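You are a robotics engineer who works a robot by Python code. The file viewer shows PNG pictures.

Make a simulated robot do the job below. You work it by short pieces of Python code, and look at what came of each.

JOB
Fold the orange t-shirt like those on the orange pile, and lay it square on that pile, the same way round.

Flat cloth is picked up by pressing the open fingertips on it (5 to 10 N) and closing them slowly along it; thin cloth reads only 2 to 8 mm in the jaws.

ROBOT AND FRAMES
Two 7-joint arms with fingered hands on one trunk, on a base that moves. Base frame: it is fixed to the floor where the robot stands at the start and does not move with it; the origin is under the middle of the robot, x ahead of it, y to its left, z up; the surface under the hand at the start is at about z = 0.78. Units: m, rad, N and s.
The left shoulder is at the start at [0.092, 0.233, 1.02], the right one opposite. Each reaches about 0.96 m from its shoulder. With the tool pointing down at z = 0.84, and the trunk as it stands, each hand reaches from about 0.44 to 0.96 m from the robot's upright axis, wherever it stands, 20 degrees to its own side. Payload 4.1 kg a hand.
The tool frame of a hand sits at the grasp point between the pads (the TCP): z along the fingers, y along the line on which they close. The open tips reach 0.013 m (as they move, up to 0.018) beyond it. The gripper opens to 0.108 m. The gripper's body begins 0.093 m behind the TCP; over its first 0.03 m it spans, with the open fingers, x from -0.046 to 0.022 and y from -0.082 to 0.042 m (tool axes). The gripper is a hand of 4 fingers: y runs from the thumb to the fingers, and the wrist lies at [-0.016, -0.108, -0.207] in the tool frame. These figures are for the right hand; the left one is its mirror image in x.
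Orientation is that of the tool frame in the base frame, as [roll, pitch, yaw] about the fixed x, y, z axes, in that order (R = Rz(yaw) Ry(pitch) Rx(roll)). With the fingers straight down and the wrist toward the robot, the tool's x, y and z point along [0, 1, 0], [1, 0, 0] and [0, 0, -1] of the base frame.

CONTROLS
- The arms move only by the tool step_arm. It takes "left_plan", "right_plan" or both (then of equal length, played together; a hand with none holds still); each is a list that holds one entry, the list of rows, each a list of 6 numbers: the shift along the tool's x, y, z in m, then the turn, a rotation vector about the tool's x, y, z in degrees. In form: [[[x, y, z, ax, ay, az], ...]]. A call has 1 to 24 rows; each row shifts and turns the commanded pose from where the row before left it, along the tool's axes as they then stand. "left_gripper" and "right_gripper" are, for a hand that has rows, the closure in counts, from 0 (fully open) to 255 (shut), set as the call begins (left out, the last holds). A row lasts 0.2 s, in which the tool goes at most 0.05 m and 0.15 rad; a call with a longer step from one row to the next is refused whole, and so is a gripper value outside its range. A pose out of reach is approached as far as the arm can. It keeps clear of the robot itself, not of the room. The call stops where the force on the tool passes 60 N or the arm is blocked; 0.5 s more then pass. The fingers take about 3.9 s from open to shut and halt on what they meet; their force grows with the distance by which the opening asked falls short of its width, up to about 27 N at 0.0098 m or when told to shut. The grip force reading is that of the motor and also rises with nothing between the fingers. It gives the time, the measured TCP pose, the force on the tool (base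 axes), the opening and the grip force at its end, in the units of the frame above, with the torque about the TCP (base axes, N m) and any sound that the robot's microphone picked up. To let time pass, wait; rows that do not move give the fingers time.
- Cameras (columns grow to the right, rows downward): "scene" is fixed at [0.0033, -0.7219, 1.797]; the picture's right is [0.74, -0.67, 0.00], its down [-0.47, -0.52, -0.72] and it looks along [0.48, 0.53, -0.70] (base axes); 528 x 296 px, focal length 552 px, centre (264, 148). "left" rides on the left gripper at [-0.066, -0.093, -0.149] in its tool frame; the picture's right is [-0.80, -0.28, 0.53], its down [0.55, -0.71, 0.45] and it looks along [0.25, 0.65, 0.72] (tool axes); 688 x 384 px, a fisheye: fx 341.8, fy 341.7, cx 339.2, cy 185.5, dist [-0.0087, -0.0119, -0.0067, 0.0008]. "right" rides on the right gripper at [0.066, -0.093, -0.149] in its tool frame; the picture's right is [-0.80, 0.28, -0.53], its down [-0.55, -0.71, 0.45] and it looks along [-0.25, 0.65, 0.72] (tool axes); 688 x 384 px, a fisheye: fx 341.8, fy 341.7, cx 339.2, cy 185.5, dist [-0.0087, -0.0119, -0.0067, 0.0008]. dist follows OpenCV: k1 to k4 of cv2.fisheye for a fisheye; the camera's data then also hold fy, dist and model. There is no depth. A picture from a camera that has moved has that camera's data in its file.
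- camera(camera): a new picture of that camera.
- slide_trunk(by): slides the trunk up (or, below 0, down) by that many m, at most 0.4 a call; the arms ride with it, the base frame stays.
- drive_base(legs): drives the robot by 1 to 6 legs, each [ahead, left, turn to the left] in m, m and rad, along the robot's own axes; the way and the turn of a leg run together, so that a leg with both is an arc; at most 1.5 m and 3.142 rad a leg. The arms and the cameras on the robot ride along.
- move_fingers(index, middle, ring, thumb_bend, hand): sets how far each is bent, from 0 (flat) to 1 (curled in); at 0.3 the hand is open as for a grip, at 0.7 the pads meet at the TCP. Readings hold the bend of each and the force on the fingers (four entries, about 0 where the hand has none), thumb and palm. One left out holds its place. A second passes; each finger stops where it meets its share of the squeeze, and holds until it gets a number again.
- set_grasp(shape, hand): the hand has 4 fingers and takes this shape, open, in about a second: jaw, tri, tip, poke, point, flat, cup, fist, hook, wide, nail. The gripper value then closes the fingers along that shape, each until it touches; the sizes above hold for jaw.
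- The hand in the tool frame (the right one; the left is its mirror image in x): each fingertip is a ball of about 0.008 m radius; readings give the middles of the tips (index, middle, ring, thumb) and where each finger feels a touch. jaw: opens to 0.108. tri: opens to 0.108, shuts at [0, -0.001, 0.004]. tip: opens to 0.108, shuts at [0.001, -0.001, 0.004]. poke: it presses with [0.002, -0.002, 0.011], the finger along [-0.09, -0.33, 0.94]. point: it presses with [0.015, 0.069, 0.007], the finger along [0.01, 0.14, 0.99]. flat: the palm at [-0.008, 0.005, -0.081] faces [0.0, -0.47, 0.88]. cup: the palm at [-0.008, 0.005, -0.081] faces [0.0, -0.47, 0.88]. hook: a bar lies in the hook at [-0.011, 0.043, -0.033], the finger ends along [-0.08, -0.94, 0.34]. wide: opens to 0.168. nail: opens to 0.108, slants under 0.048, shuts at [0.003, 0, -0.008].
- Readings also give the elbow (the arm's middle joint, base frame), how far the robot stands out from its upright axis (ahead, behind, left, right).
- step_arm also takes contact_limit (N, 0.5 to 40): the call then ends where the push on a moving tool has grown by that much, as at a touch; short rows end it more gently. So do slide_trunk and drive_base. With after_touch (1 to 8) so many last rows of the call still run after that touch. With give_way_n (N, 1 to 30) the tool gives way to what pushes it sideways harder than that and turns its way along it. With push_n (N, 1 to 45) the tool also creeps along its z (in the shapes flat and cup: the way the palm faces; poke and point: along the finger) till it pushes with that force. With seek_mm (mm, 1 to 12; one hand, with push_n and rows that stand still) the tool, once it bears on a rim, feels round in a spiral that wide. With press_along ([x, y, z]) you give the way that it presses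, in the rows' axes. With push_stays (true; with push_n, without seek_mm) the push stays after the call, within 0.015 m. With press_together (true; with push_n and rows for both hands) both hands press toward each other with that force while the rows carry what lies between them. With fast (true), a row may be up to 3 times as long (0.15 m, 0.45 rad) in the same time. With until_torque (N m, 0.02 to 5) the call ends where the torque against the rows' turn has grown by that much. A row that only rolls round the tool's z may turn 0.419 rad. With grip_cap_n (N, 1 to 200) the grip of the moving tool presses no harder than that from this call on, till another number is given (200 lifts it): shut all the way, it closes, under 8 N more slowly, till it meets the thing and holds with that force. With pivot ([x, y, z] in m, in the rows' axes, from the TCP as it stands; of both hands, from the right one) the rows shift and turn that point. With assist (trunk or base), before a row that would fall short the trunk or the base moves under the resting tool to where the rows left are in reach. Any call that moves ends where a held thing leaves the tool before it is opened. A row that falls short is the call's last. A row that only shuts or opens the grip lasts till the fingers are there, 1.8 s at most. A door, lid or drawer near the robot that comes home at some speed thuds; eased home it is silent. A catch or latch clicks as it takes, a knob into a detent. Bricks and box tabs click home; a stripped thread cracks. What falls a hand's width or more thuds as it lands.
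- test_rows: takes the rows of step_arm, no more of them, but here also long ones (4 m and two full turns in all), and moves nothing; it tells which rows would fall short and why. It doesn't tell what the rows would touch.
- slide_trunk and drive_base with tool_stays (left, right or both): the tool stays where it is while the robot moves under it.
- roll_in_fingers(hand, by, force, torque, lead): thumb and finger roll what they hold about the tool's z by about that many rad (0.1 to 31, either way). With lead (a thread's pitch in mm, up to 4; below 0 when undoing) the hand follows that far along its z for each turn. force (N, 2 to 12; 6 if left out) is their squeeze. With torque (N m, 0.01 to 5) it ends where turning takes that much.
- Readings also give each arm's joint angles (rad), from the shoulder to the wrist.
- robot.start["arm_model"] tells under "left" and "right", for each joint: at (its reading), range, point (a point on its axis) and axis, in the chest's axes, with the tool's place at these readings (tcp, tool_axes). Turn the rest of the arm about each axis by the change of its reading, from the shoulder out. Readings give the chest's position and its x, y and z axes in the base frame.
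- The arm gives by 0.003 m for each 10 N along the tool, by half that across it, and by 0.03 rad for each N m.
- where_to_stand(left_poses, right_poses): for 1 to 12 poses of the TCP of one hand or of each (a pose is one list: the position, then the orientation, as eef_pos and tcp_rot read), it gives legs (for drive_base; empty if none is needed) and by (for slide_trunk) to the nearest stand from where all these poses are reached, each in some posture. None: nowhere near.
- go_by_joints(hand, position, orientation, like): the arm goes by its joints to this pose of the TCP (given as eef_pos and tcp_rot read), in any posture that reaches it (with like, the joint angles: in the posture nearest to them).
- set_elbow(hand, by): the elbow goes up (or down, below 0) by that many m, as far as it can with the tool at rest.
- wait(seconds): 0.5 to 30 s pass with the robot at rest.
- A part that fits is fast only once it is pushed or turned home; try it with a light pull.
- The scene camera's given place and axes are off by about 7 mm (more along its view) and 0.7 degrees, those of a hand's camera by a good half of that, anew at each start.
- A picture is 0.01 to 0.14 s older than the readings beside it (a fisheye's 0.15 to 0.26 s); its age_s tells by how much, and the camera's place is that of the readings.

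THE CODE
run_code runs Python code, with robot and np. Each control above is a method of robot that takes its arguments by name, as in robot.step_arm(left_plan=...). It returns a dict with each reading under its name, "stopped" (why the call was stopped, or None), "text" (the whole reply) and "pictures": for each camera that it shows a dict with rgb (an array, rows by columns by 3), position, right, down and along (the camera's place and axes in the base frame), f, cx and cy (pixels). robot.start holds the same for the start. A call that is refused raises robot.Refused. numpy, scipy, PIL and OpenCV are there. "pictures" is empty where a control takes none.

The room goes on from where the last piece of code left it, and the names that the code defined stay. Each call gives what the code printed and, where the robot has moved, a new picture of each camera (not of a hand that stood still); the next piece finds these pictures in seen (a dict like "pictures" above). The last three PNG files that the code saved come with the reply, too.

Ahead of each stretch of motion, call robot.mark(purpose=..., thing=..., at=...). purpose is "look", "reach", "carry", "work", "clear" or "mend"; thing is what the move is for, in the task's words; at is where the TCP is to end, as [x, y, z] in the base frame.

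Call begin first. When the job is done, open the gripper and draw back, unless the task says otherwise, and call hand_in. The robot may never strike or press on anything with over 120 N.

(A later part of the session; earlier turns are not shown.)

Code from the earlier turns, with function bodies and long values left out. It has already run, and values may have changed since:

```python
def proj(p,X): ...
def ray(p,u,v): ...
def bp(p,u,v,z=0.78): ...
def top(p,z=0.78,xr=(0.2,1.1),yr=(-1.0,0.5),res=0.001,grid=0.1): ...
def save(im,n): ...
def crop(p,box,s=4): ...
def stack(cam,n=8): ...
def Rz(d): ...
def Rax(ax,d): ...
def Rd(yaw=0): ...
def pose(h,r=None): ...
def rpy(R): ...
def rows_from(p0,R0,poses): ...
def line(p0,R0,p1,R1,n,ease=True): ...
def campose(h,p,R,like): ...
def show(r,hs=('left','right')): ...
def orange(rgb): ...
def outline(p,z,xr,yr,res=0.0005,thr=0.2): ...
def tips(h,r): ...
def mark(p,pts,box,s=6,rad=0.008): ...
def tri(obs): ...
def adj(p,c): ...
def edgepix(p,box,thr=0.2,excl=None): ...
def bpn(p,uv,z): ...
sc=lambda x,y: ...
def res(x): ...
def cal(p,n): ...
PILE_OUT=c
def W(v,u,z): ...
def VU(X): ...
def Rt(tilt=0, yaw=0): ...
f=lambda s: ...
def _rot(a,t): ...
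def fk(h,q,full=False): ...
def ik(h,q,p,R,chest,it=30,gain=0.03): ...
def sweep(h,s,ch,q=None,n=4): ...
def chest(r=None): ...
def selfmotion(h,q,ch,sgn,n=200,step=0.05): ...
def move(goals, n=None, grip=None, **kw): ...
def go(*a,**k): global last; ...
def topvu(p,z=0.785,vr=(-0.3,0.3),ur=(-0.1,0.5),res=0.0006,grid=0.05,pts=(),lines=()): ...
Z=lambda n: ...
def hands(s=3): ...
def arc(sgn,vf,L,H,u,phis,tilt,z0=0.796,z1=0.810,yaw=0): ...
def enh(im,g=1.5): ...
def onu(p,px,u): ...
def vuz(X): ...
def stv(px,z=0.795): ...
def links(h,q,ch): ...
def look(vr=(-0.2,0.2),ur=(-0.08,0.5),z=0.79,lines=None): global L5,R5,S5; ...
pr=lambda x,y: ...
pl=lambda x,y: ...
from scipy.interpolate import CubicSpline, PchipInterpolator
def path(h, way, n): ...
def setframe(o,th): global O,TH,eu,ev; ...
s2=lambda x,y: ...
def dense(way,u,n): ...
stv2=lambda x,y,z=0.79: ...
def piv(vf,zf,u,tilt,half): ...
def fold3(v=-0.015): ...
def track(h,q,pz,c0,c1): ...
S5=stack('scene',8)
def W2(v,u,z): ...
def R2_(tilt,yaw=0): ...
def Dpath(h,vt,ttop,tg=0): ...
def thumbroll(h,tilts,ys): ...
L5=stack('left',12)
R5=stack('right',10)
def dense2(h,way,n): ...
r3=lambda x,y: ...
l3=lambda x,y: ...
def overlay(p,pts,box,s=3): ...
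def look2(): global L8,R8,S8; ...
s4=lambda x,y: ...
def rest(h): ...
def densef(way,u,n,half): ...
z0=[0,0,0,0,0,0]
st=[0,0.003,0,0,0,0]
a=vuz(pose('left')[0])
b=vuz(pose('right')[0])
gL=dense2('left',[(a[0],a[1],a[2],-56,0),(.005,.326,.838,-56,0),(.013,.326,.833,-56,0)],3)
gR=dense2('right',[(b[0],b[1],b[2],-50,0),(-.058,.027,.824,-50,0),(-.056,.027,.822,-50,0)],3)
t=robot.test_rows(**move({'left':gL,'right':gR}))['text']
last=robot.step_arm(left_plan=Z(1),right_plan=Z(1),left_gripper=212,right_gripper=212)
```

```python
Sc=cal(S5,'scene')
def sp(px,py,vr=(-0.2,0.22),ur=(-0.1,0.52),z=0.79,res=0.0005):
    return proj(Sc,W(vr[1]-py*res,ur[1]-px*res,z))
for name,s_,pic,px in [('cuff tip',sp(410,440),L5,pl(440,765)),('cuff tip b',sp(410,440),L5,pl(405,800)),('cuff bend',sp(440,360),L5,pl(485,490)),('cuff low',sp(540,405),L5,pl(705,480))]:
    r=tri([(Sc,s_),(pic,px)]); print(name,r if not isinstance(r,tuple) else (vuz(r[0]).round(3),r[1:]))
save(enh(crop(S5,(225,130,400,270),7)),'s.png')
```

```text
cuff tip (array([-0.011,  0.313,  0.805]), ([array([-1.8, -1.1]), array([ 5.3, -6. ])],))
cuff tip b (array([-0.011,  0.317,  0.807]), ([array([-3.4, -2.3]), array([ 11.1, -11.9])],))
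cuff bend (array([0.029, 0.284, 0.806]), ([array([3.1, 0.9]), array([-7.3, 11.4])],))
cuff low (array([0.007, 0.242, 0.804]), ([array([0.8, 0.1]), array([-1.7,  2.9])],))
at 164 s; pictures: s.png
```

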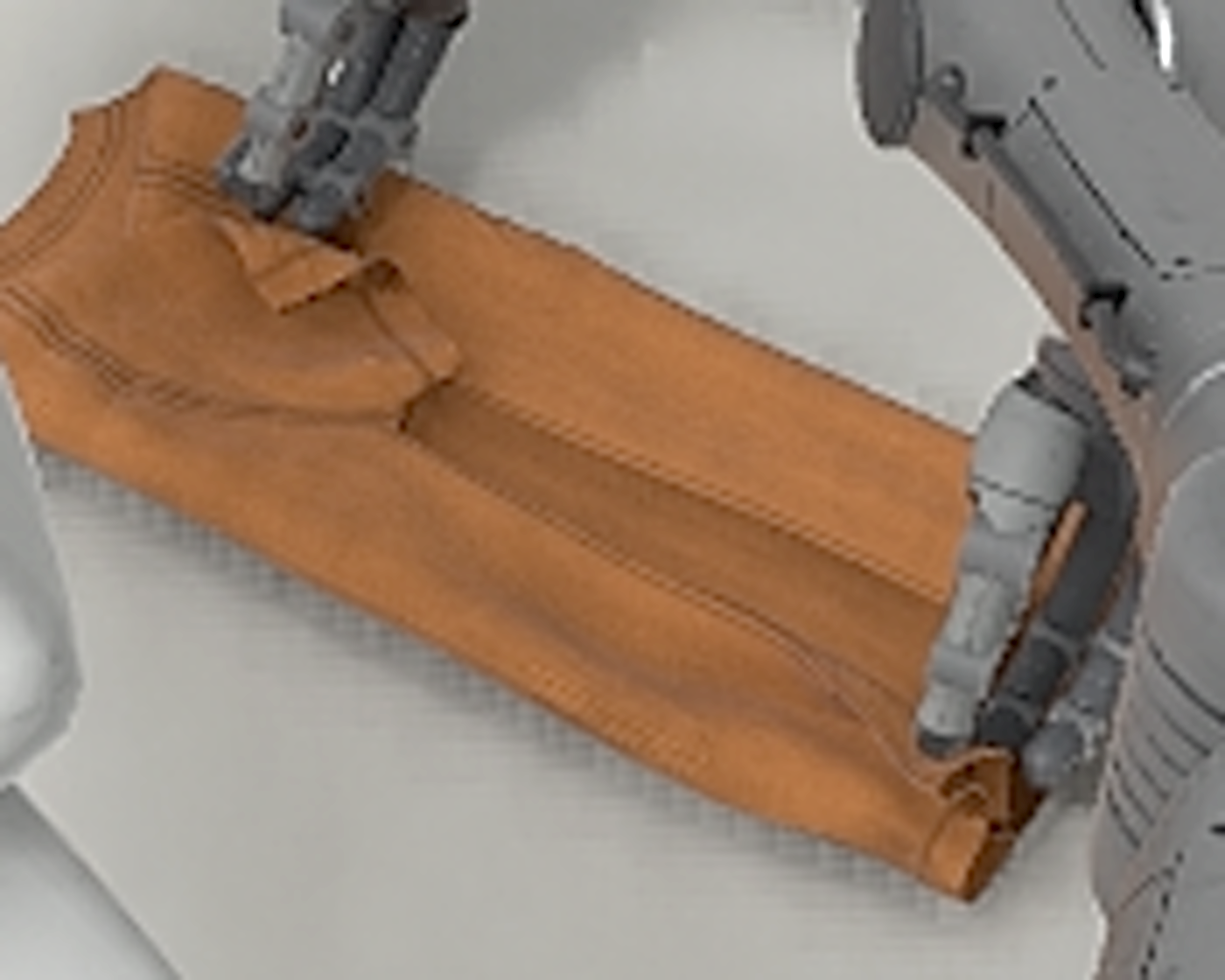

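```python
sc=lambda x,y:(225+x/7-.5,130+y/7-.5)
save(enh(crop(L5,(320,130,500,330),6)),'a.png'); save(enh(crop(R5,(230,160,400,330),6)),'b.png')
for name,s_,pic,px in [('cuff tip',sc(278,311),L5,pl(495,655)),('cuff tip2',sc(278,311),L5,pl(485,715)),('cuff tip3',sc(278,311),L5,pl(440,765)),('cuff bend',sc(385,262),L5,pl(485,490)),('cuff low',sc(460,355),L5,pl(705,480)),('armpit',sc(403,430),L5,pl(722,650)),('stitch low',sc(437,380),L5,pl(715,552)),('neck tip far',sc(72,117),None,None)]:
    if pic is None: continue
    r=tri([(Sc,s_),(pic,px)]); print(name,vuz(r[0]).round(3),r[1:])
for s_ in [sc(985,800),sc(950,795),sc(935,778)]:
    r=tri([(Sc,s_),(R5,pr(960,838))]); print('hem',vuz(r[0]).round(3),r[1:])
```

```text
cuff tip [-0.005  0.304  0.797] ([array([3.1, 1.4]), array([-7.8, 10.4])],)
cuff tip2 [-0.01   0.306  0.803] ([array([1. , 0.5]), array([-2.6,  3.2])],)
cuff tip3 [-0.011  0.313  0.805] ([array([-1.5, -0.9]), array([ 4.6, -5.3])],)
cuff bend [0.03  0.283 0.806] ([array([2.6, 0.7]), array([-6.2,  9.6])],)
cuff low [0.007 0.242 0.805] ([array([1. , 0.2]), array([-2.1,  3.7])],)
armpit [-0.028  0.251  0.797] ([array([-1.7, -0.5]), array([ 3.8, -5.5])],)
stitch low [-0.006  0.246  0.803] ([array([0.1, 0. ]), array([-0.1,  0.1])],)
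hem [-0.081  0.013  0.824] ([array([-4.1,  0.1]), array([15. ,  1.8])],)
hem [-0.082  0.018  0.825] ([array([-1.7,  0.1]), array([6.1, 0.7])],)
hem [-0.081  0.022  0.829] ([array([-0.6,  0. ]), array([2.5, 0.3])],)
at 164 s; pictures: a.png, b.png
```

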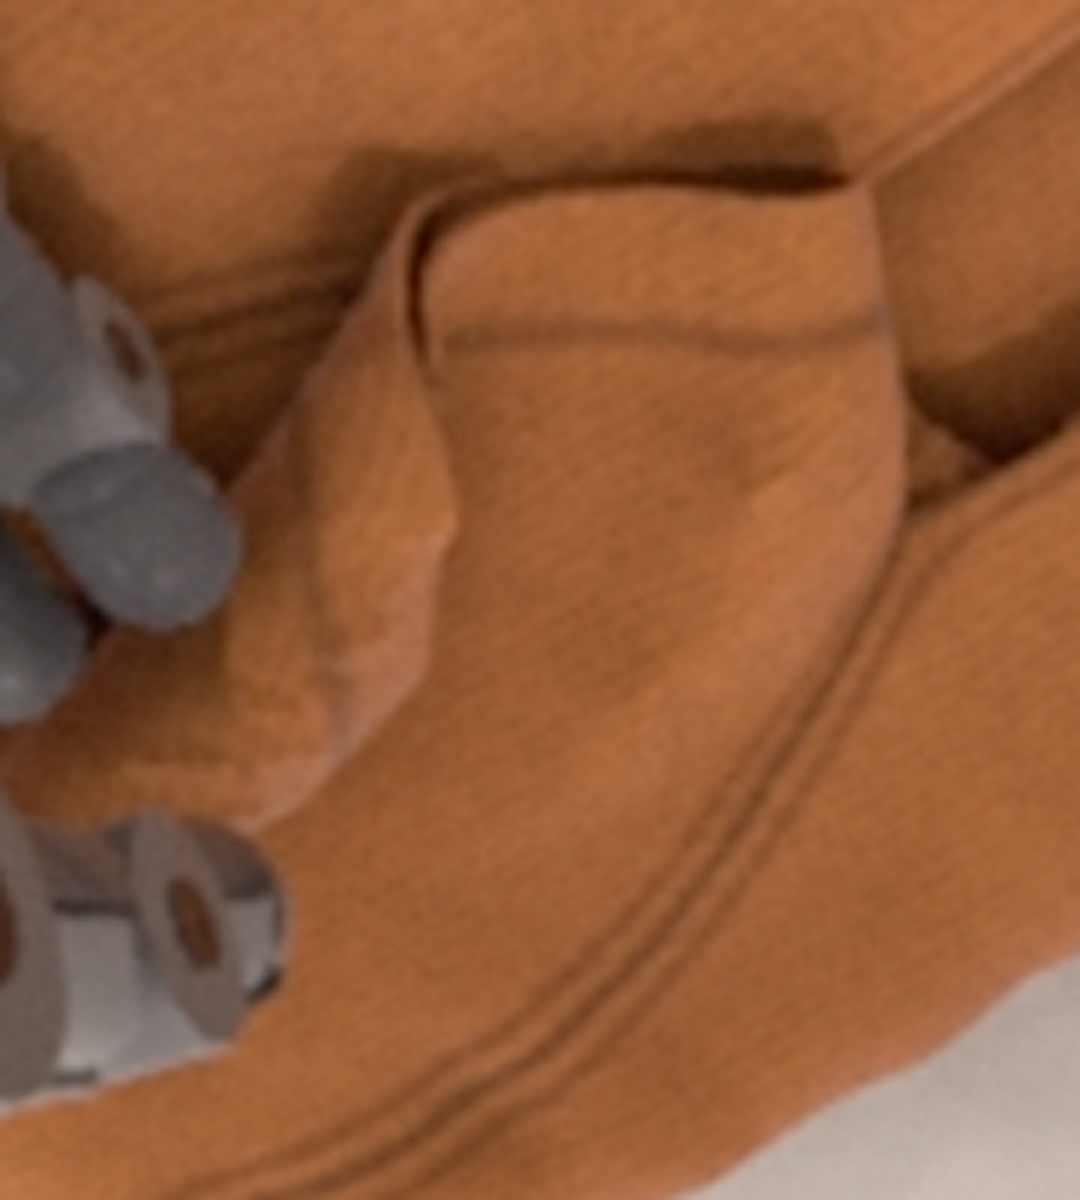

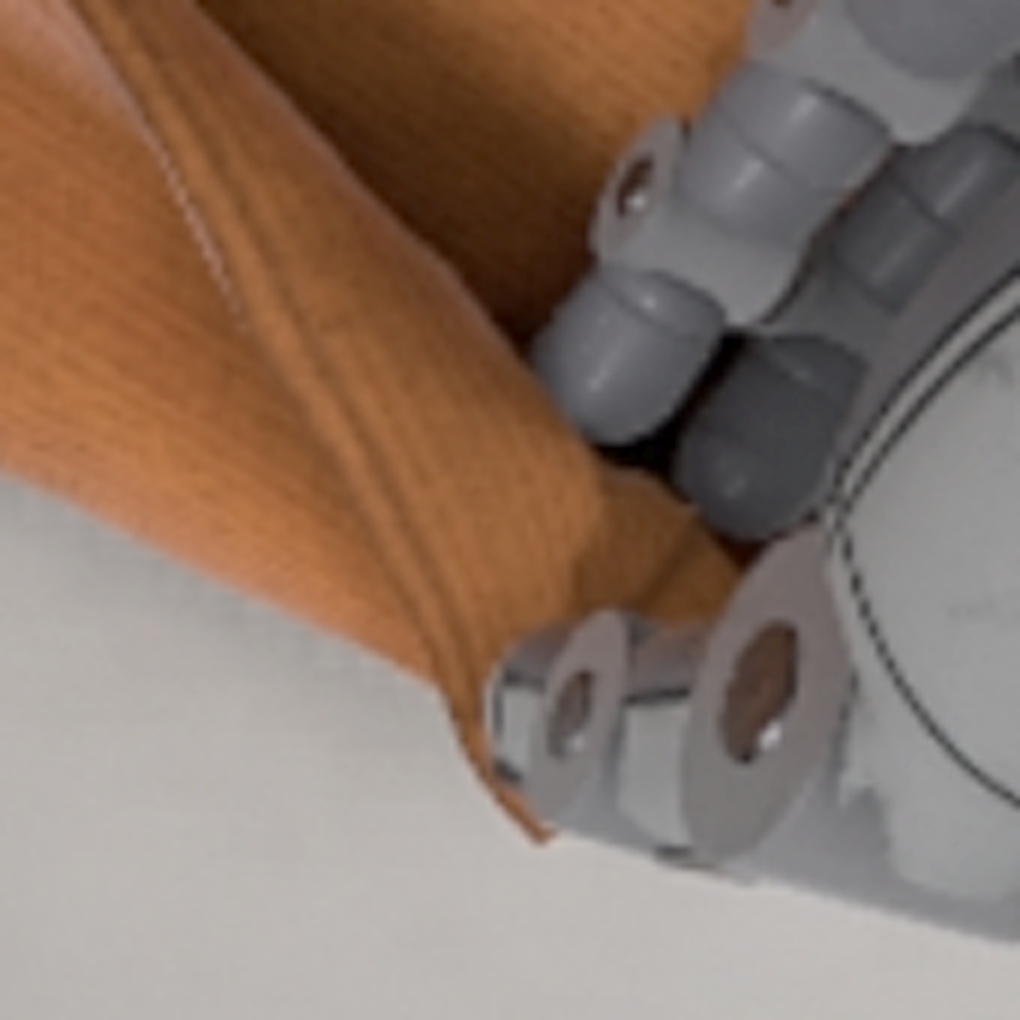

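```python
def densef2(way,n):
    a=np.array(way,float); s=np.linspace(0,1,len(a)); f=PchipInterpolator(s,a); o=[]
    for i in range(1,n+1):
        v,u,z,tl,hf=f(i/n); o.append(piv(v,z,u,tl,hf))
    return o
def fin(h):
    p,R=pose(h); hf=0.008+last[h+'_opening']/2; return vuz(p+R@np.array([0,hf,0.004])),hf
(a,ha),(b,hb)=fin('left'),fin('right'); print(a,ha,b,hb)
wL=[(a[0],a[1],a[2],-56,ha),(.021,.321,.814,-44,.026),(.022,.314,.813,-25,.028),(.024,.310,.812,-7,.028),(.027,.309,.8155,8,.028),(.055,.311,.8155,8,.028),(.09,.316,.8155,8,.028),(.125,.322,.8155,8,.028),(.145,.33,.85,6,.028)]
wR=[(b[0],b[1],b[2],-50,hb),(-.046,.026,.809,-40,.026),(-.046,.025,.809,-22,.028),(-.04,.024,.810,-8,.028),(-.024,.024,.816,6,.028),(-.002,.024,.817,10,.028),(.022,.024,.8165,10,.028),(.046,.024,.8165,10,.028),(.062,.018,.85,8,.028)]
gL=densef2(wL,24); gR=densef2(wR,24)
for g in (gL,gR): print([tuple(np.round(vuz(p+R@np.array([0,-.028,.003]))[[0,2]],3)) for p,R in g[3::2]])
t=robot.test_rows(**move({'left':gL,'right':gR}))['text']; print(t[:300])
if t.startswith('every row'):
    robot.mark(purpose='work',thing='orange t-shirt',at=[float(x) for x in gL[-1][0]])
    go({'left':gL,'right':gR},grip={'left':160,'right':160})
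    look(vr=(-0.2,0.22),ur=(-0.1,0.52))
```

```text
[0.0203 0.3261 0.8154] 0.017599999999999998 [-0.047   0.0274  0.8062] 0.01765
[(np.float64(-0.021), np.float64(0.848)), (np.float64(-0.028), np.float64(0.838)), (np.float64(-0.031), np.float64(0.825)), (np.float64(-0.031), np.float64(0.815)), (np.float64(-0.029), np.float64(0.809)), (np.float64(-0.012), np.float64(0.809)), (np.float64(0.01), np.float64(0.809)), (np.float64(0.034), np.float64(0.809)), (np.float64(0.059), np.float64(0.809)), (np.float64(0.077), np.float64(0.814)), (np.float64(0.089), np.float64(0.845))]
[(np.float64(-0.091), np.float64(0.841)), (np.float64(-0.098), np.float64(0.831)), (np.float64(-0.097), np.float64(0.823)), (np.float64(-0.092), np.float64(0.815)), (np.float64(-0.08), np.float64(0.811)), (np.float64(-0.065), np.float64(0.809)), (np.float64(-0.049), np.float64(0.808)), (np.float64(-0.033), np.float64(0.808)), (np.float64(-0.017), np.float64(0.808)), (np.float64(-0.003), np.float64(0.813)), (np.float64(0.006), np.float64(0.843))]
every row is in reach
left fingertips at the last pose, as now bent (base frame): [[0.752, 0.015, 0.848], [0.747, 0.032, 0.85], [0.743, 0.048, 0.854], [0.716, 0.015, 0.847]]
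right fingertips at the last pose, as now bent (base frame): [[0.744, -0.291, 0.849], [0.749, -0.309, 0.849], [0.752, -0.326, 
t 169.8 stopped None
left [0.7344, 0.018, 0.8524] [174.2  -0.2 104.1] F [1.5, -0.7, -1.2] open 0.0396 gf 0.0 ff [0.0, 0.0, 0.0, 0.0, 0.0, 0.1] q [0.66, 1.187, -1.175, 1.665, 0.367, -0.782, 1.442] elb [0.311, 0.132, 1.168]
right [0.7291, -0.3039, 0.8503] [172.    0.1 104.2] F [1.2, 0.3, -1.0] open 0.0388 gf 0.0 ff [0.0, 0.0, 0.0, 0.0, 0.0, 0.1] q [1.246, 0.272, -1.716, 1.438, 0.374, -1.035, 1.724] elb [0.508, -0.664, 1.155]
at 170 s; pictures: scene, right, left, s.png, a.png, b.png
```

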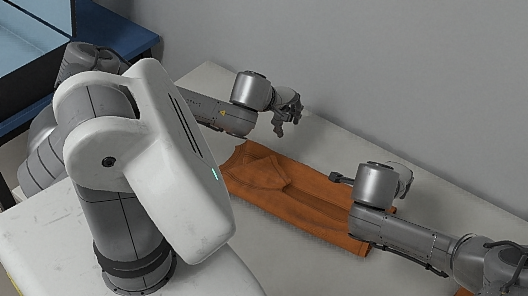

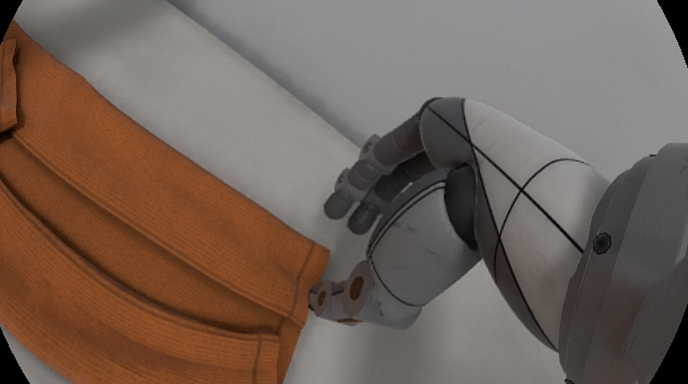

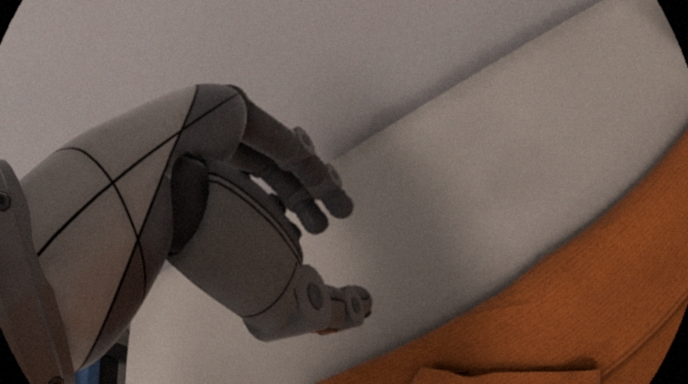

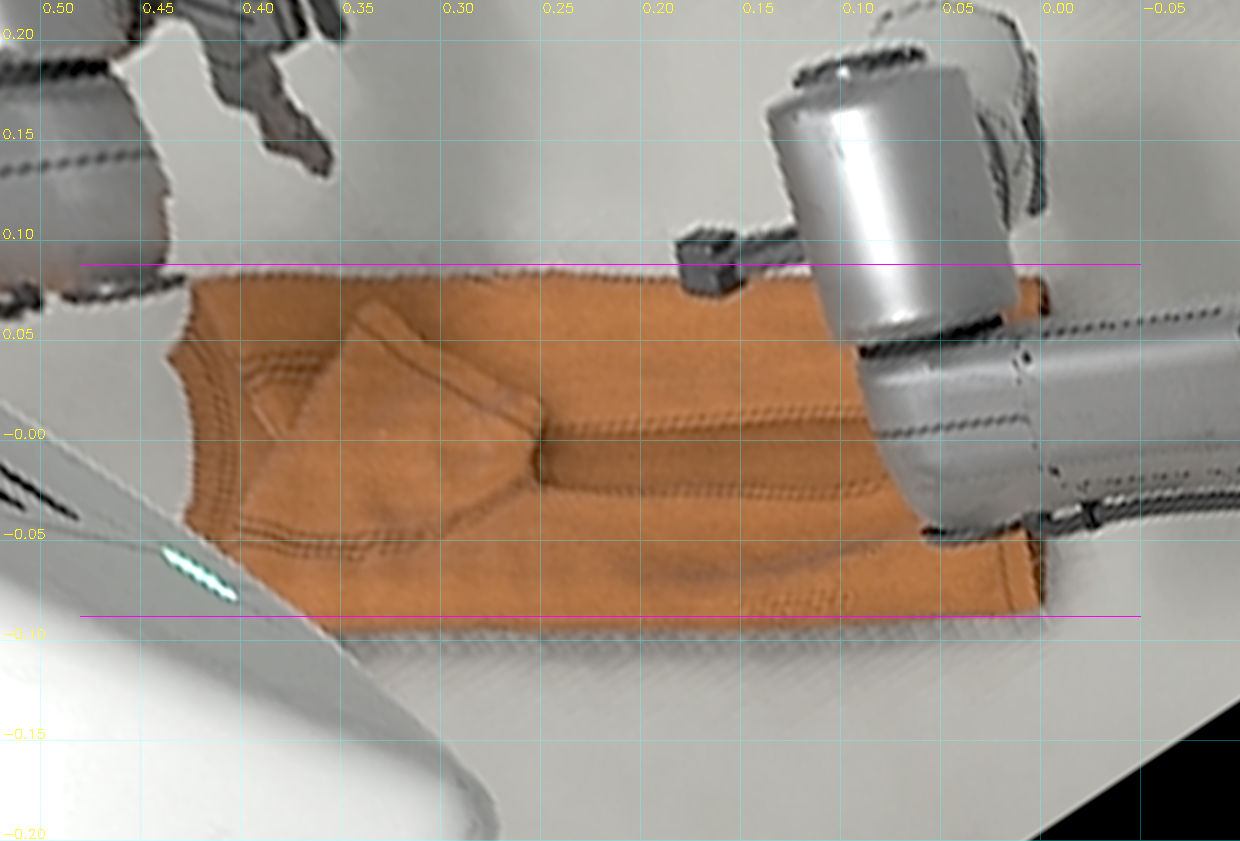

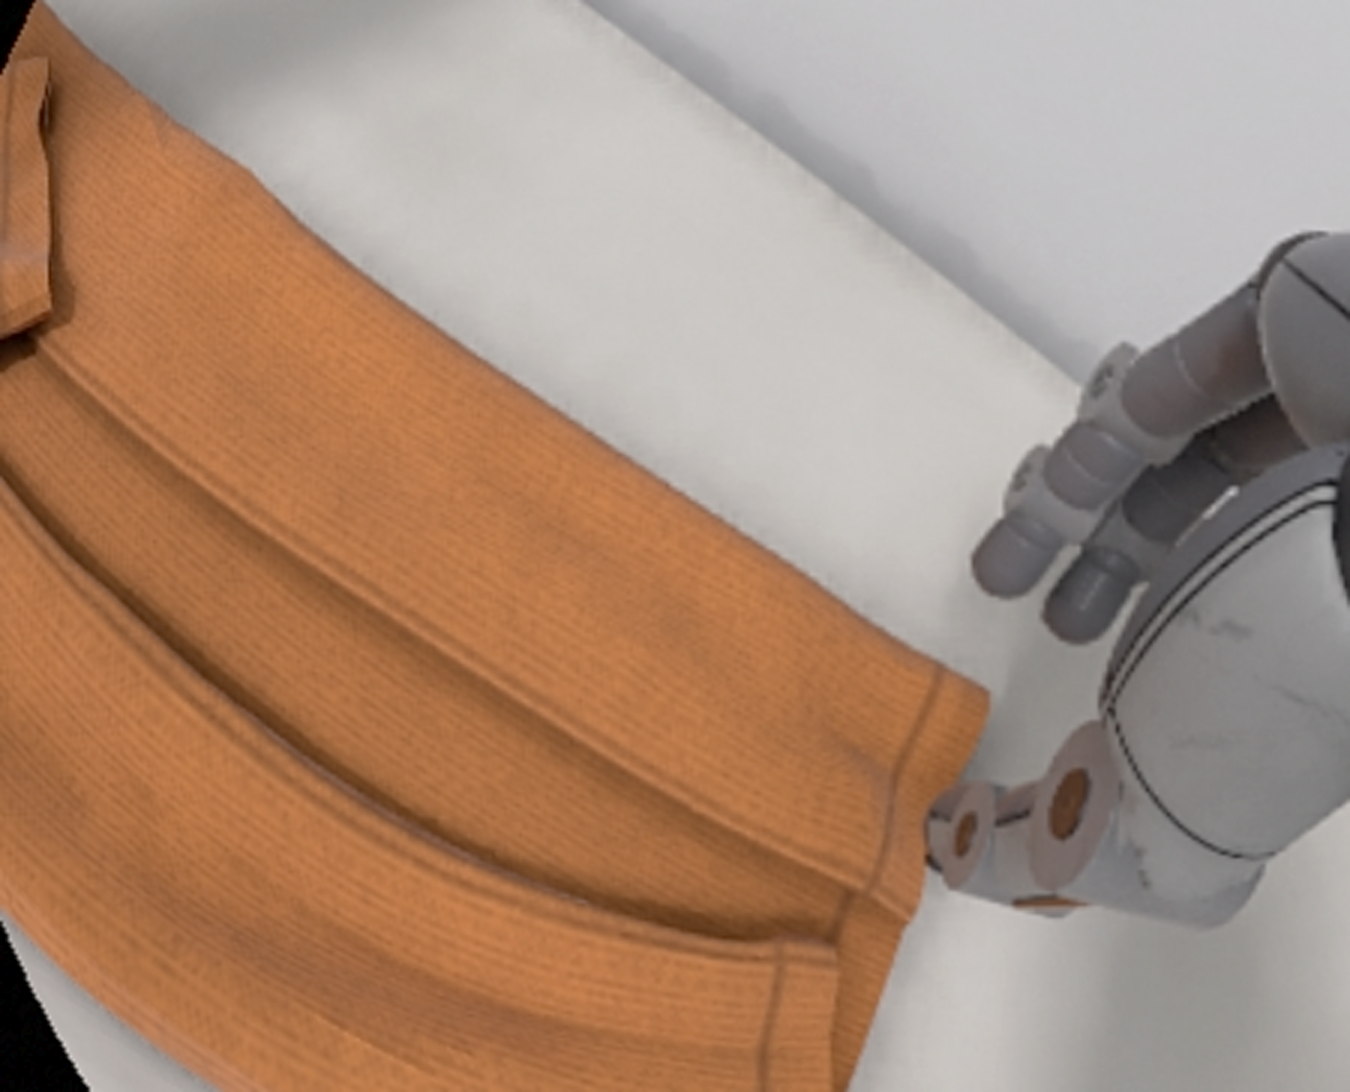

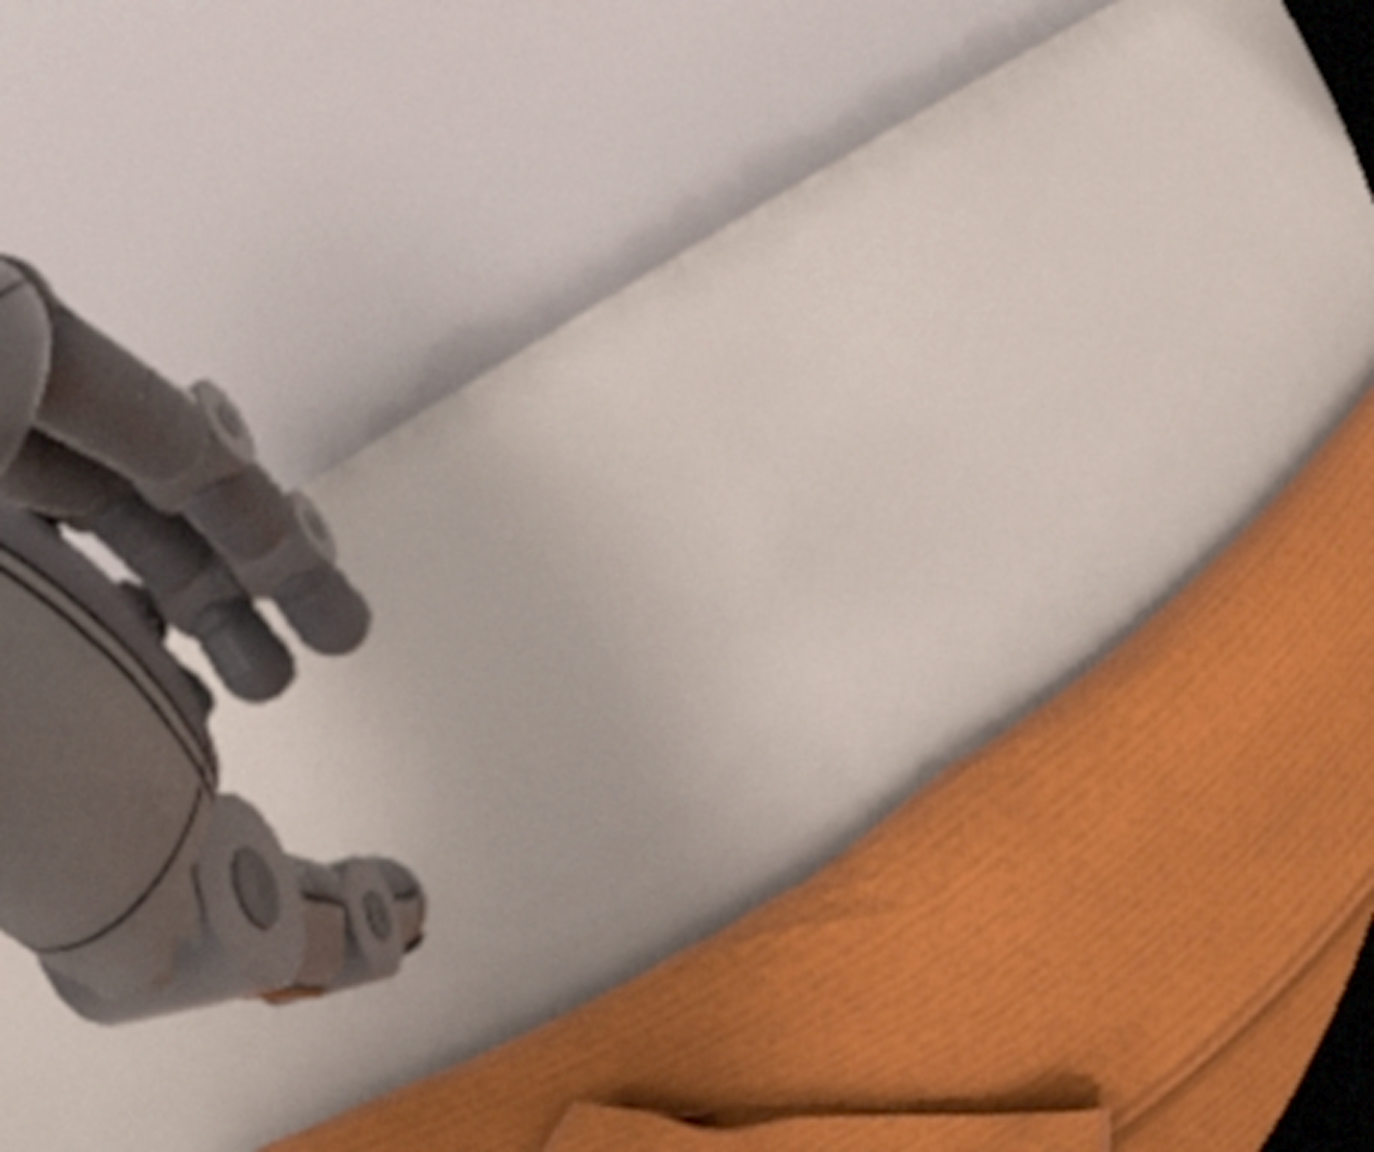

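```python
ch=chest()
qL=np.array(last['left_joint angles']); qR=np.array(last['right_joint angles'])
vc=-0.006
seq=[pose('left'),(W(vc,.386,.82),Rt(0,-90)),(W(vc,.36,.797),Rt(0,-90))]+[(W(vc,u,z),Rt(t,-90)) for u,z,t in [(.35,.84,-10),(.315,.89,-22),(.265,.92,-33),(.215,.928,-43),(.16,.915,-52),(.115,.885,-58),(.075,.845,-60),(.08,.83,0),(.0,.83,8),(.2,.81,0)]]
for s_,(e,m,q,el) in zip(seq,sweep('left',seq,ch,qL)):
    print(vuz(s_[0]).round(3),round(e,4),round(m,2),q.round(2),{k:tuple(float(x) for x in np.round(vuz(v),2)) for k,v in links('left',q,ch).items() if k!='ax6'})
def camat(h,p,R):
    pic=dict(L5 if h=='left' else R5); p0,R0_=pose(h); M=R@R0_.T
    pic['position']=p+M@(np.array(pic['position'])-p0)
    for k in ('right','down','along'): pic[k]=M@np.array(pic[k])
    return pic
cor=np.array([W(.085,0,.8),W(-.09,0,.8),W(-.09,.22,.8),W(.085,.22,.8)])
for v,u,z,yw in [(0,-.19,.88,55),(0.03,-.19,.88,45),(0.05,-.19,.88,60),(0.05,-.19,.88,80),(-0.05,-.17,.87,30)]:
    ps=(W(v,u,z),Rt(0,yw)); o=sweep('right',[pose('right'),ps],ch,qR)[-1]
    print((v,u,z,yw),round(o[0],4),round(o[1],2),proj(camat('right',*ps),cor).round(0).tolist(),{k:tuple(float(x) for x in np.round(vuz(v),2)) for k,v in links('right',o[2],ch).items() if k!='ax6'})
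print(VU(np.array(PILE_OUT)).round(3).tolist())
```

```text
5, -0.397], [-0.195, -0.397], [-0.194, -0.397], [-0.194, -0.397], [-0.193, -0.397], [-0.193, -0.397], [-0.193, -0.397], [-0.192, -0.398], [-0.192, -0.398], [-0.191, -0.398], [-0.191, -0.399], [-0.191, -0.399], [-0.19, -0.399], [-0.19, -0.399], [-0.19, -0.399], [-0.189, -0.399], [-0.189, -0.399], [-0.189, -0.4], [-0.188, -0.4], [-0.188, -0.399], [-0.187, -0.4], [-0.187, -0.4], [-0.187, -0.4], [-0.186, -0.4], [-0.186, -0.401], [-0.186, -0.401], [-0.185, -0.401], [-0.185, -0.401], [-0.185, -0.401], [-0.184, -0.402], [-0.184, -0.402], [-0.183, -0.402], [-0.183, -0.402], [-0.183, -0.402], [-0.182, -0.402], [-0.182, -0.403], [-0.182, -0.403], [-0.181, -0.403], [-0.181, -0.403], [-0.18, -0.403], [-0.18, -0.403], [-0.18, -0.403], [-0.179, -0.404], [-0.179, -0.404], [-0.179, -0.404], [-0.178, -0.404], [-0.178, -0.404], [-0.178, -0.405], [-0.177, -0.405], [-0.177, -0.405], [-0.176, -0.406], [-0.176, -0.406], [-0.176, -0.407], [-0.176, -0.407], [-0.175, -0.407], [-0.175, -0.408], [-0.175, -0.408], [-0.174, -0.409], [-0.174, -0.409], [-0.174, -0.409], [-0.173, -0.41], [-0.173, -0.41], [-0.173, -0.41], [-0.172, -0.411], [-0.172, -0.411], [-0.172, -0.411], [-0.171, -0.412], [-0.171, -0.412], [-0.171, -0.413], [-0.171, -0.413], [-0.17, -0.414], [-0.17, -0.414], [-0.17, -0.414], [-0.169, -0.415], [-0.169, -0.415], [-0.169, -0.415], [-0.168, -0.415], [-0.168, -0.415], [-0.167, -0.415], [-0.167, -0.415], [-0.167, -0.415], [-0.166, -0.416], [-0.166, -0.415], [-0.165, -0.415], [-0.165, -0.415], [-0.164, -0.415], [-0.164, -0.414], [-0.164, -0.415], [-0.163, -0.414], [-0.163, -0.414], [-0.162, -0.414], [-0.162, -0.414], [-0.161, -0.414], [-0.161, -0.414], [-0.16, -0.413], [-0.16, -0.413], [-0.159, -0.413], [-0.159, -0.413], [-0.159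, -0.413], [-0.158, -0.413], [-0.158, -0.412], [-0.157, -0.412], [-0.157, -0.412], [-0.156, -0.412], [-0.156, -0.412], [-0.155, -0.412], [-0.155, -0.412], [-0.154, -0.412], [-0.154, -0.412], [-0.154, -0.411], [-0.153, -0.411], [-0.153, -0.411], [-0.152, -0.411], [-0.152, -0.411], [-0.151, -0.411], [-0.151, -0.411], [-0.151, -0.41], [-0.15, -0.41], [-0.15, -0.411], [-0.15, -0.41], [-0.149, -0.41], [-0.149, -0.41], [-0.148, -0.411], [-0.148, -0.41], [-0.148, -0.41], [-0.147, -0.41], [-0.147, -0.41], [-0.146, -0.409], [-0.146, -0.41], [-0.145, -0.409], [-0.145, -0.409], [-0.144, -0.409], [-0.144, -0.409], [-0.144, -0.409], [-0.143, -0.409], [-0.143, -0.409], [-0.142, -0.408], [-0.142, -0.409], [-0.141, -0.408], [-0.141, -0.408], [-0.14, -0.408], [-0.14, -0.408], [-0.14, -0.408], [-0.139, -0.408], [-0.139, -0.408], [-0.138, -0.408], [-0.138, -0.407], [-0.137, -0.408], [-0.137, -0.407], [-0.137, -0.407], [-0.136, -0.407], [-0.136, -0.407], [-0.135, -0.407], [-0.135, -0.407], [-0.134, -0.407], [-0.134, -0.407], [-0.134, -0.407], [-0.133, -0.407], [-0.133, -0.407], [-0.132, -0.406], [-0.132, -0.407], [-0.131, -0.407], [-0.131, -0.407], [-0.131, -0.407], [-0.13, -0.407], [-0.13, -0.407], [-0.129, -0.407], [-0.129, -0.407], [-0.128, -0.407], [-0.128, -0.407], [-0.128, -0.407], [-0.127, -0.407], [-0.127, -0.407], [-0.126, -0.407], [-0.126, -0.406], [-0.126, -0.406], [-0.125, -0.407], [-0.125, -0.407], [-0.124, -0.406], [-0.124, -0.406], [-0.124, -0.407], [-0.123, -0.406], [-0.123, -0.406], [-0.122, -0.406], [-0.122, -0.406], [-0.121, -0.406], [-0.121, -0.406], [-0.121, -0.406], [-0.12, -0.407], [-0.12, -0.407], [-0.119, -0.407], [-0.119, -0.407], [-0.119, -0.407], [-0.118, -0.407], [-0.118, -0.407], [-0.117, -0.407], [-0.117, -0.407], [-0.117, -0.407], [-0.116, -0.407], [-0.116, -0.407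], [-0.115, -0.407], [-0.115, -0.407], [-0.115, -0.407], [-0.114, -0.407], [-0.114, -0.407], [-0.113, -0.407], [-0.113, -0.408], [-0.113, -0.408], [-0.112, -0.408], [-0.112, -0.408], [-0.111, -0.408], [-0.111, -0.408], [-0.111, -0.408], [-0.11, -0.408], [-0.11, -0.408], [-0.11, -0.408], [-0.109, -0.408], [-0.109, -0.408], [-0.108, -0.408], [-0.108, -0.408], [-0.108, -0.409], [-0.107, -0.409], [-0.107, -0.409], [-0.106, -0.409], [-0.106, -0.409], [-0.106, -0.409], [-0.105, -0.409], [-0.105, -0.409], [-0.104, -0.409], [-0.104, -0.409], [-0.104, -0.41], [-0.103, -0.41], [-0.103, -0.409], [-0.102, -0.409], [-0.102, -0.41], [-0.102, -0.41], [-0.101, -0.41], [-0.101, -0.41], [-0.1, -0.41], [-0.1, -0.41], [-0.1, -0.41], [-0.099, -0.41], [-0.099, -0.41], [-0.098, -0.41], [-0.098, -0.411], [-0.098, -0.41], [-0.097, -0.41], [-0.097, -0.41], [-0.096, -0.411], [-0.096, -0.411], [-0.096, -0.411], [-0.095, -0.411], [-0.095, -0.411], [-0.095, -0.411], [-0.094, -0.411], [-0.094, -0.411], [-0.093, -0.411], [-0.093, -0.411], [-0.093, -0.411], [-0.092, -0.412], [-0.092, -0.412], [-0.091, -0.412], [-0.091, -0.412], [-0.091, -0.412], [-0.09, -0.412], [-0.09, -0.412], [-0.089, -0.412], [-0.089, -0.412], [-0.089, -0.412], [-0.088, -0.412], [-0.088, -0.413], [-0.088, -0.413], [-0.087, -0.413], [-0.087, -0.413], [-0.086, -0.413], [-0.086, -0.413], [-0.086, -0.414], [-0.085, -0.414], [-0.085, -0.414], [-0.085, -0.414], [-0.084, -0.414], [-0.084, -0.414], [-0.083, -0.414], [-0.083, -0.414], [-0.083, -0.414], [-0.082, -0.415], [-0.082, -0.415], [-0.081, -0.415], [-0.081, -0.415], [-0.081, -0.415], [-0.08, -0.415], [-0.08, -0.416], [-0.08, -0.416], [-0.079, -0.416], [-0.079, -0.416], [-0.078, -0.416], [-0.078, -0.416], [-0.078, -0.416], [-0.077, -0.417], [-0.077, -0.417], [-0.077, -0.417], [-0.076,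 -0.417], [-0.076, -0.417], [-0.076, -0.417], [-0.075, -0.418], [-0.075, -0.418], [-0.074, -0.418], [-0.074, -0.418], [-0.074, -0.419], [-0.073, -0.419], [-0.073, -0.419], [-0.073, -0.419], [-0.072, -0.42], [-0.072, -0.42], [-0.072, -0.42], [-0.071, -0.42], [-0.071, -0.42], [-0.07, -0.42], [-0.07, -0.421], [-0.07, -0.421], [-0.069, -0.421], [-0.069, -0.421], [-0.069, -0.421], [-0.068, -0.421], [-0.068, -0.421], [-0.067, -0.422], [-0.067, -0.421], [-0.067, -0.421], [-0.066, -0.421], [-0.066, -0.421], [-0.065, -0.421], [-0.065, -0.421], [-0.064, -0.42], [-0.064, -0.42], [-0.064, -0.42], [-0.063, -0.419], [-0.063, -0.419], [-0.063, -0.419], [-0.062, -0.418], [-0.062, -0.418], [-0.061, -0.418], [-0.061, -0.418], [-0.06, -0.417], [-0.06, -0.417], [-0.06, -0.417], [-0.059, -0.416], [-0.059, -0.416], [-0.059, -0.416], [-0.058, -0.415], [-0.058, -0.415], [-0.057, -0.415], [-0.057, -0.414], [-0.056, -0.414], [-0.056, -0.414], [-0.055, -0.414], [-0.055, -0.414], [-0.054, -0.413], [-0.054, -0.413], [-0.053, -0.413], [-0.053, -0.412], [-0.052, -0.413], [-0.052, -0.412], [-0.052, -0.412], [-0.051, -0.412], [-0.051, -0.412], [-0.05, -0.412], [-0.05, -0.412], [-0.05, -0.412], [-0.049, -0.412], [-0.049, -0.412], [-0.048, -0.412], [-0.048, -0.412], [-0.047, -0.411], [-0.047, -0.412], [-0.046, -0.412], [-0.046, -0.411], [-0.046, -0.411], [-0.045, -0.412], [-0.045, -0.411], [-0.044, -0.411], [-0.044, -0.411], [-0.043, -0.411], [-0.043, -0.411], [-0.042, -0.411], [-0.042, -0.41], [-0.042, -0.41], [-0.041, -0.41], [-0.041, -0.41], [-0.04, -0.41], [-0.04, -0.41], [-0.039, -0.41], [-0.039, -0.41], [-0.038, -0.41], [-0.038, -0.409], [-0.038, -0.409], [-0.037, -0.409], [-0.037, -0.409], [-0.036, -0.409], [-0.036, -0.409], [-0.035, -0.409], [-0.035, -0.408], [-0.034, -0.408], [-0.034, -0.408], [-0.034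, -0.408], [-0.033, -0.408], [-0.033, -0.408], [-0.032, -0.408], [-0.032, -0.407], [-0.031, -0.407], [-0.031, -0.407], [-0.03, -0.407], [-0.03, -0.406], [-0.029, -0.406], [-0.029, -0.406], [-0.029, -0.405], [-0.028, -0.405], [-0.028, -0.405], [-0.027, -0.405], [-0.027, -0.405], [-0.026, -0.404], [-0.026, -0.404], [-0.026, -0.404], [-0.026, -0.403], [-0.025, -0.403], [-0.025, -0.403], [-0.025, -0.402], [-0.025, -0.402], [-0.024, -0.402], [-0.024, -0.401], [-0.024, -0.401], [-0.024, -0.4], [-0.024, -0.4], [-0.024, -0.4], [-0.023, -0.399], [-0.023, -0.399], [-0.023, -0.398], [-0.023, -0.398], [-0.023, -0.398], [-0.023, -0.397], [-0.023, -0.397], [-0.023, -0.397], [-0.023, -0.396], [-0.023, -0.396], [-0.023, -0.395], [-0.022, -0.395], [-0.022, -0.395], [-0.022, -0.394], [-0.022, -0.394], [-0.022, -0.394], [-0.022, -0.393], [-0.021, -0.393]]
at 170 s; pictures: none, as the robot has not moved
```

```python
for s_,(e,m,q,el) in zip(seq,sweep('left',seq,ch,qL)):
    print(vuz(s_[0]).round(3),round(e,4),round(m,2),q.round(2),{k:tuple(float(x) for x in np.round(vuz(v),2)) for k,v in links('left',q,ch).items() if k!='ax6'})
for v,u,z,yw in [(0,-.19,.88,55),(0.03,-.19,.88,45),(0.05,-.19,.88,60),(0.05,-.19,.88,80),(-0.05,-.17,.87,30)]:
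    ps=(W(v,u,z),Rt(0,yw)); o=sweep('right',[pose('right'),ps],ch,qR)[-1]
    print((v,u,z,yw),round(o[0],4),round(o[1],2),proj(camat('right',*ps),cor).round(0).tolist(),{k:tuple(float(x) for x in np.round(vuz(v),2)) for k,v in links('right',o[2],ch).items() if k!='ax6'})
print(VU(np.array([(0.734,-0.541),(0.564,-0.571),(0.596,-0.761),(0.776,-0.72),(0.642,-0.774),(0.741,-0.755),(0.672,-0.655)])).round(3).tolist())
```

```text
[0.117 0.329 0.852] 0.0 0.86 [ 0.64  1.17 -1.14  1.66  0.37 -0.79  1.41] {'j6': (-0.01, 0.35, 1.05), 'fore': (-0.06, 0.33, 1.0), 'j5': (-0.18, 0.49, 1.1), 'elb': (-0.26, 0.54, 1.16)}
[-0.006  0.386  0.82 ] 0.0 0.23 [ 1.24  1.26 -2.33  1.3   0.19  0.76  0.76] {'j6': (0.01, 0.49, 1.03), 'fore': (-0.04, 0.53, 1.0), 'j5': (-0.14, 0.54, 1.2), 'elb': (-0.21, 0.52, 1.28)}
[-0.006  0.36   0.797] 0.0 0.56 [ 1.04  1.24 -2.01  1.24 -0.08  0.73  0.95] {'j6': (0.01, 0.47, 1.0), 'fore': (-0.03, 0.51, 0.97), 'j5': (-0.15, 0.54, 1.16), 'elb': (-0.22, 0.53, 1.24)}
[-0.006  0.35   0.84 ] 0.0 0.59 [ 1.16  1.3  -1.97  1.35 -0.5   0.67  1.36] {'j6': (0.01, 0.42, 1.06), 'fore': (-0.0, 0.48, 1.03), 'j5': (-0.14, 0.53, 1.2), 'elb': (-0.22, 0.53, 1.28)}
[-0.006  0.315  0.89 ] 0.0 0.6 [ 1.35  1.27 -1.97  1.44 -0.96  0.75  1.9 ] {'j6': (0.01, 0.34, 1.12), 'fore': (0.03, 0.4, 1.11), 'j5': (-0.11, 0.49, 1.25), 'elb': (-0.2, 0.51, 1.31)}
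[-0.006  0.265  0.92 ] 0.0 0.67 [ 1.44  1.14 -1.89  1.47 -1.27  0.94  2.29] {'j6': (0.01, 0.24, 1.15), 'fore': (0.05, 0.29, 1.15), 'j5': (-0.08, 0.42, 1.27), 'elb': (-0.17, 0.46, 1.33)}
[-0.006  0.215  0.928] 0.0 0.5 [ 1.47  0.97 -1.83  1.41 -1.42  1.13  2.5 ] {'j6': (0.01, 0.15, 1.15), 'fore': (0.06, 0.19, 1.16), 'j5': (-0.06, 0.34, 1.27), 'elb': (-0.14, 0.4, 1.32)}
[-0.006  0.16   0.915] 0.0 0.39 [ 1.47  0.75 -1.81  1.26 -1.5   1.29  2.61] {'j6': (0.01, 0.06, 1.13), 'fore': (0.07, 0.1, 1.14), 'j5': (-0.04, 0.26, 1.24), 'elb': (-0.12, 0.32, 1.29)}
[-0.006  0.115  0.885] 0.0 0.37 [ 1.43  0.55 -1.81  1.06 -1.53  1.37  2.63] {'j6': (0.01, -0.0, 1.09), 'fore': (0.07, 0.03, 1.1), 'j5': (-0.04, 0.19, 1.21), 'elb': (-0.12, 0.25, 1.25)}
[-0.006  0.075  0.845] 0.0 0.42 [ 1.37  0.38 -1.79  0.84 -1.56  1.4   2.59] {'j6': (0.01, -0.05, 1.04), 'fore': (0.07, -0.02, 1.06), 'j5': (-0.05, 0.14, 1.16), 'elb': (-0.13, 0.2, 1.21)}
[-0.006  0.08   0.83 ] 0.0 0.99 [ 0.92  0.89 -1.29  1.27 -1.16  0.74  2.01] {'j6': (0.01, 0.19, 1.04), 'fore': (0.04, 0.24, 1.0), 'j5': (-0.1, 0.39, 1.1), 'elb': (-0.18, 0.43, 1.15)}
[-0.006  0.     0.83 ] 0.0 1.06 [ 0.9   0.75 -1.25  1.19 -1.09  0.68  1.94] {'j6': (0.01, 0.14, 1.02), 'fore': (0.03, 0.18, 0.98), 'j5': (-0.1, 0.34, 1.06), 'elb': (-0.18, 0.39, 1.11)}
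[-0.006  0.2    0.81 ] 0.0 1.21 [ 0.75  1.04 -1.21  1.26 -1.03  0.8   1.73] {'j6': (0.01, 0.31, 1.02), 'fore': (0.02, 0.36, 0.98), 'j5': (-0.14, 0.47, 1.09), 'elb': (-0.23, 0.5, 1.14)}
(0, -0.19, 0.88, 55) 0.0 0.07 [[325.0, 100.0], [161.0, 72.0], [183.0, -37.0], [296.0, -8.0]] {'j6': (-0.05, -0.29, 1.09), 'fore': (-0.11, -0.29, 1.06), 'j5': (-0.2, -0.34, 1.26), 'elb': (-0.27, -0.35, 1.34)}
(0.03, -0.19, 0.88, 45) 0.0 0.05 [[271.0, 84.0], [93.0, 85.0], [112.0, -38.0], [232.0, -28.0]] {'j6': (-0.04, -0.28, 1.09), 'fore': (-0.09, -0.27, 1.06), 'j5': (-0.19, -0.31, 1.26), 'elb': (-0.26, -0.32, 1.34)}
(0.05, -0.19, 0.88, 60) 0.0 0.07 [[298.0, 97.0], [129.0, 59.0], [175.0, -42.0], [288.0, -9.0]] {'j6': (0.01, -0.29, 1.09), 'fore': (-0.03, -0.32, 1.05), 'j5': (-0.17, -0.34, 1.23), 'elb': (-0.26, -0.33, 1.29)}
(0.05, -0.19, 0.88, 80) 0.0 0.13 [[352.0, 127.0], [207.0, 49.0], [271.0, -22.0], [368.0, 34.0]] {'j6': (0.05, -0.3, 1.09), 'fore': (0.02, -0.34, 1.05), 'j5': (-0.16, -0.33, 1.19), 'elb': (-0.26, -0.31, 1.24)}
(-0.05, -0.17, 0.87, 30) 0.0 0.71 [[298.0, 73.0], [136.0, 108.0], [94.0, -28.0], [218.0, -37.0]] {'j6': (-0.14, -0.24, 1.08), 'fore': (-0.19, -0.23, 1.04), 'j5': (-0.29, -0.4, 1.16), 'elb': (-0.36, -0.46, 1.22)}
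[[-0.02, -0.213], [-0.193, -0.2], [-0.208, -0.392], [-0.024, -0.396], [-0.167, -0.416], [-0.066, -0.422], [-0.108, -0.308]]
at 170 s; pictures: none, as the robot has not moved
```

```python
gL=path('left',[(W(.05,.365,.868),Rt(2,-48)),(W(vc,.385,.845),Rt(0,-86)),(W(vc,.385,.819),Rt(0,-90))],16)
gR=path('right',[(W(0,-.08,.875),Rt(4,14)),(W(-.045,-.19,.87),Rt(0,30))],16)
t=robot.test_rows(**move({'left':gL,'right':gR}))['text']; print(t[:300])
if t.startswith('every row'):
    robot.mark(purpose='reach',thing='orange t-shirt',at=[float(x) for x in gL[-1][0]])
    go({'left':gL,'right':gR},grip={'left':132,'right':160})
    look(vr=(-0.2,0.22),ur=(-0.1,0.52))
    print([np.round(vuz(t),3) for t in tips('left',last)])
    save(enh(topvu(L5,z=0.795,vr=(-0.14,0.14),ur=(0.15,0.5),res=0.0003,grid=0.025,pts=tips('left',last))),'a.png')
```

```text
every row is in reach
left fingertips at the last pose, as now bent (base frame): [[0.599, 0.013, 0.813], [0.617, 0.017, 0.814], [0.633, 0.021, 0.818], [0.595, 0.07, 0.815]]
right fingertips at the last pose, as now bent (base frame): [[0.718, -0.499, 0.864], [0.731, -0.512, 0.865], [0.744, -0.524, 
t 173.6 stopped None
left [0.6002, 0.0415, 0.8186] [179.8  -0.1  14.4] F [1.4, -0.4, -0.4] open 0.0503 gf 0.1 ff [0.0, 0.1, 0.0, 0.0, 0.0, 0.0] q [1.216, 1.274, -2.29, 1.309, 0.157, 0.75, 0.775] elb [0.359, 0.124, 1.28]
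right [0.7046, -0.5253, 0.8692] [179.8   0.  134.2] F [-0.1, 0.6, 0.2] open 0.0388 gf 0.1 ff [0.1, 0.0, 0.0, 0.0, 0.0, 0.0] q [1.361, 0.85, -1.944, 1.77, 0.517, -0.391, 1.222] elb [0.48, -0.857, 1.262]
[array([-0.015,  0.351,  0.814]), array([0.003, 0.351, 0.816]), array([0.02 , 0.351, 0.819]), array([-0.004,  0.418,  0.816])]
at 174 s; pictures: scene, right, left, s.png, b.png, a.png
```

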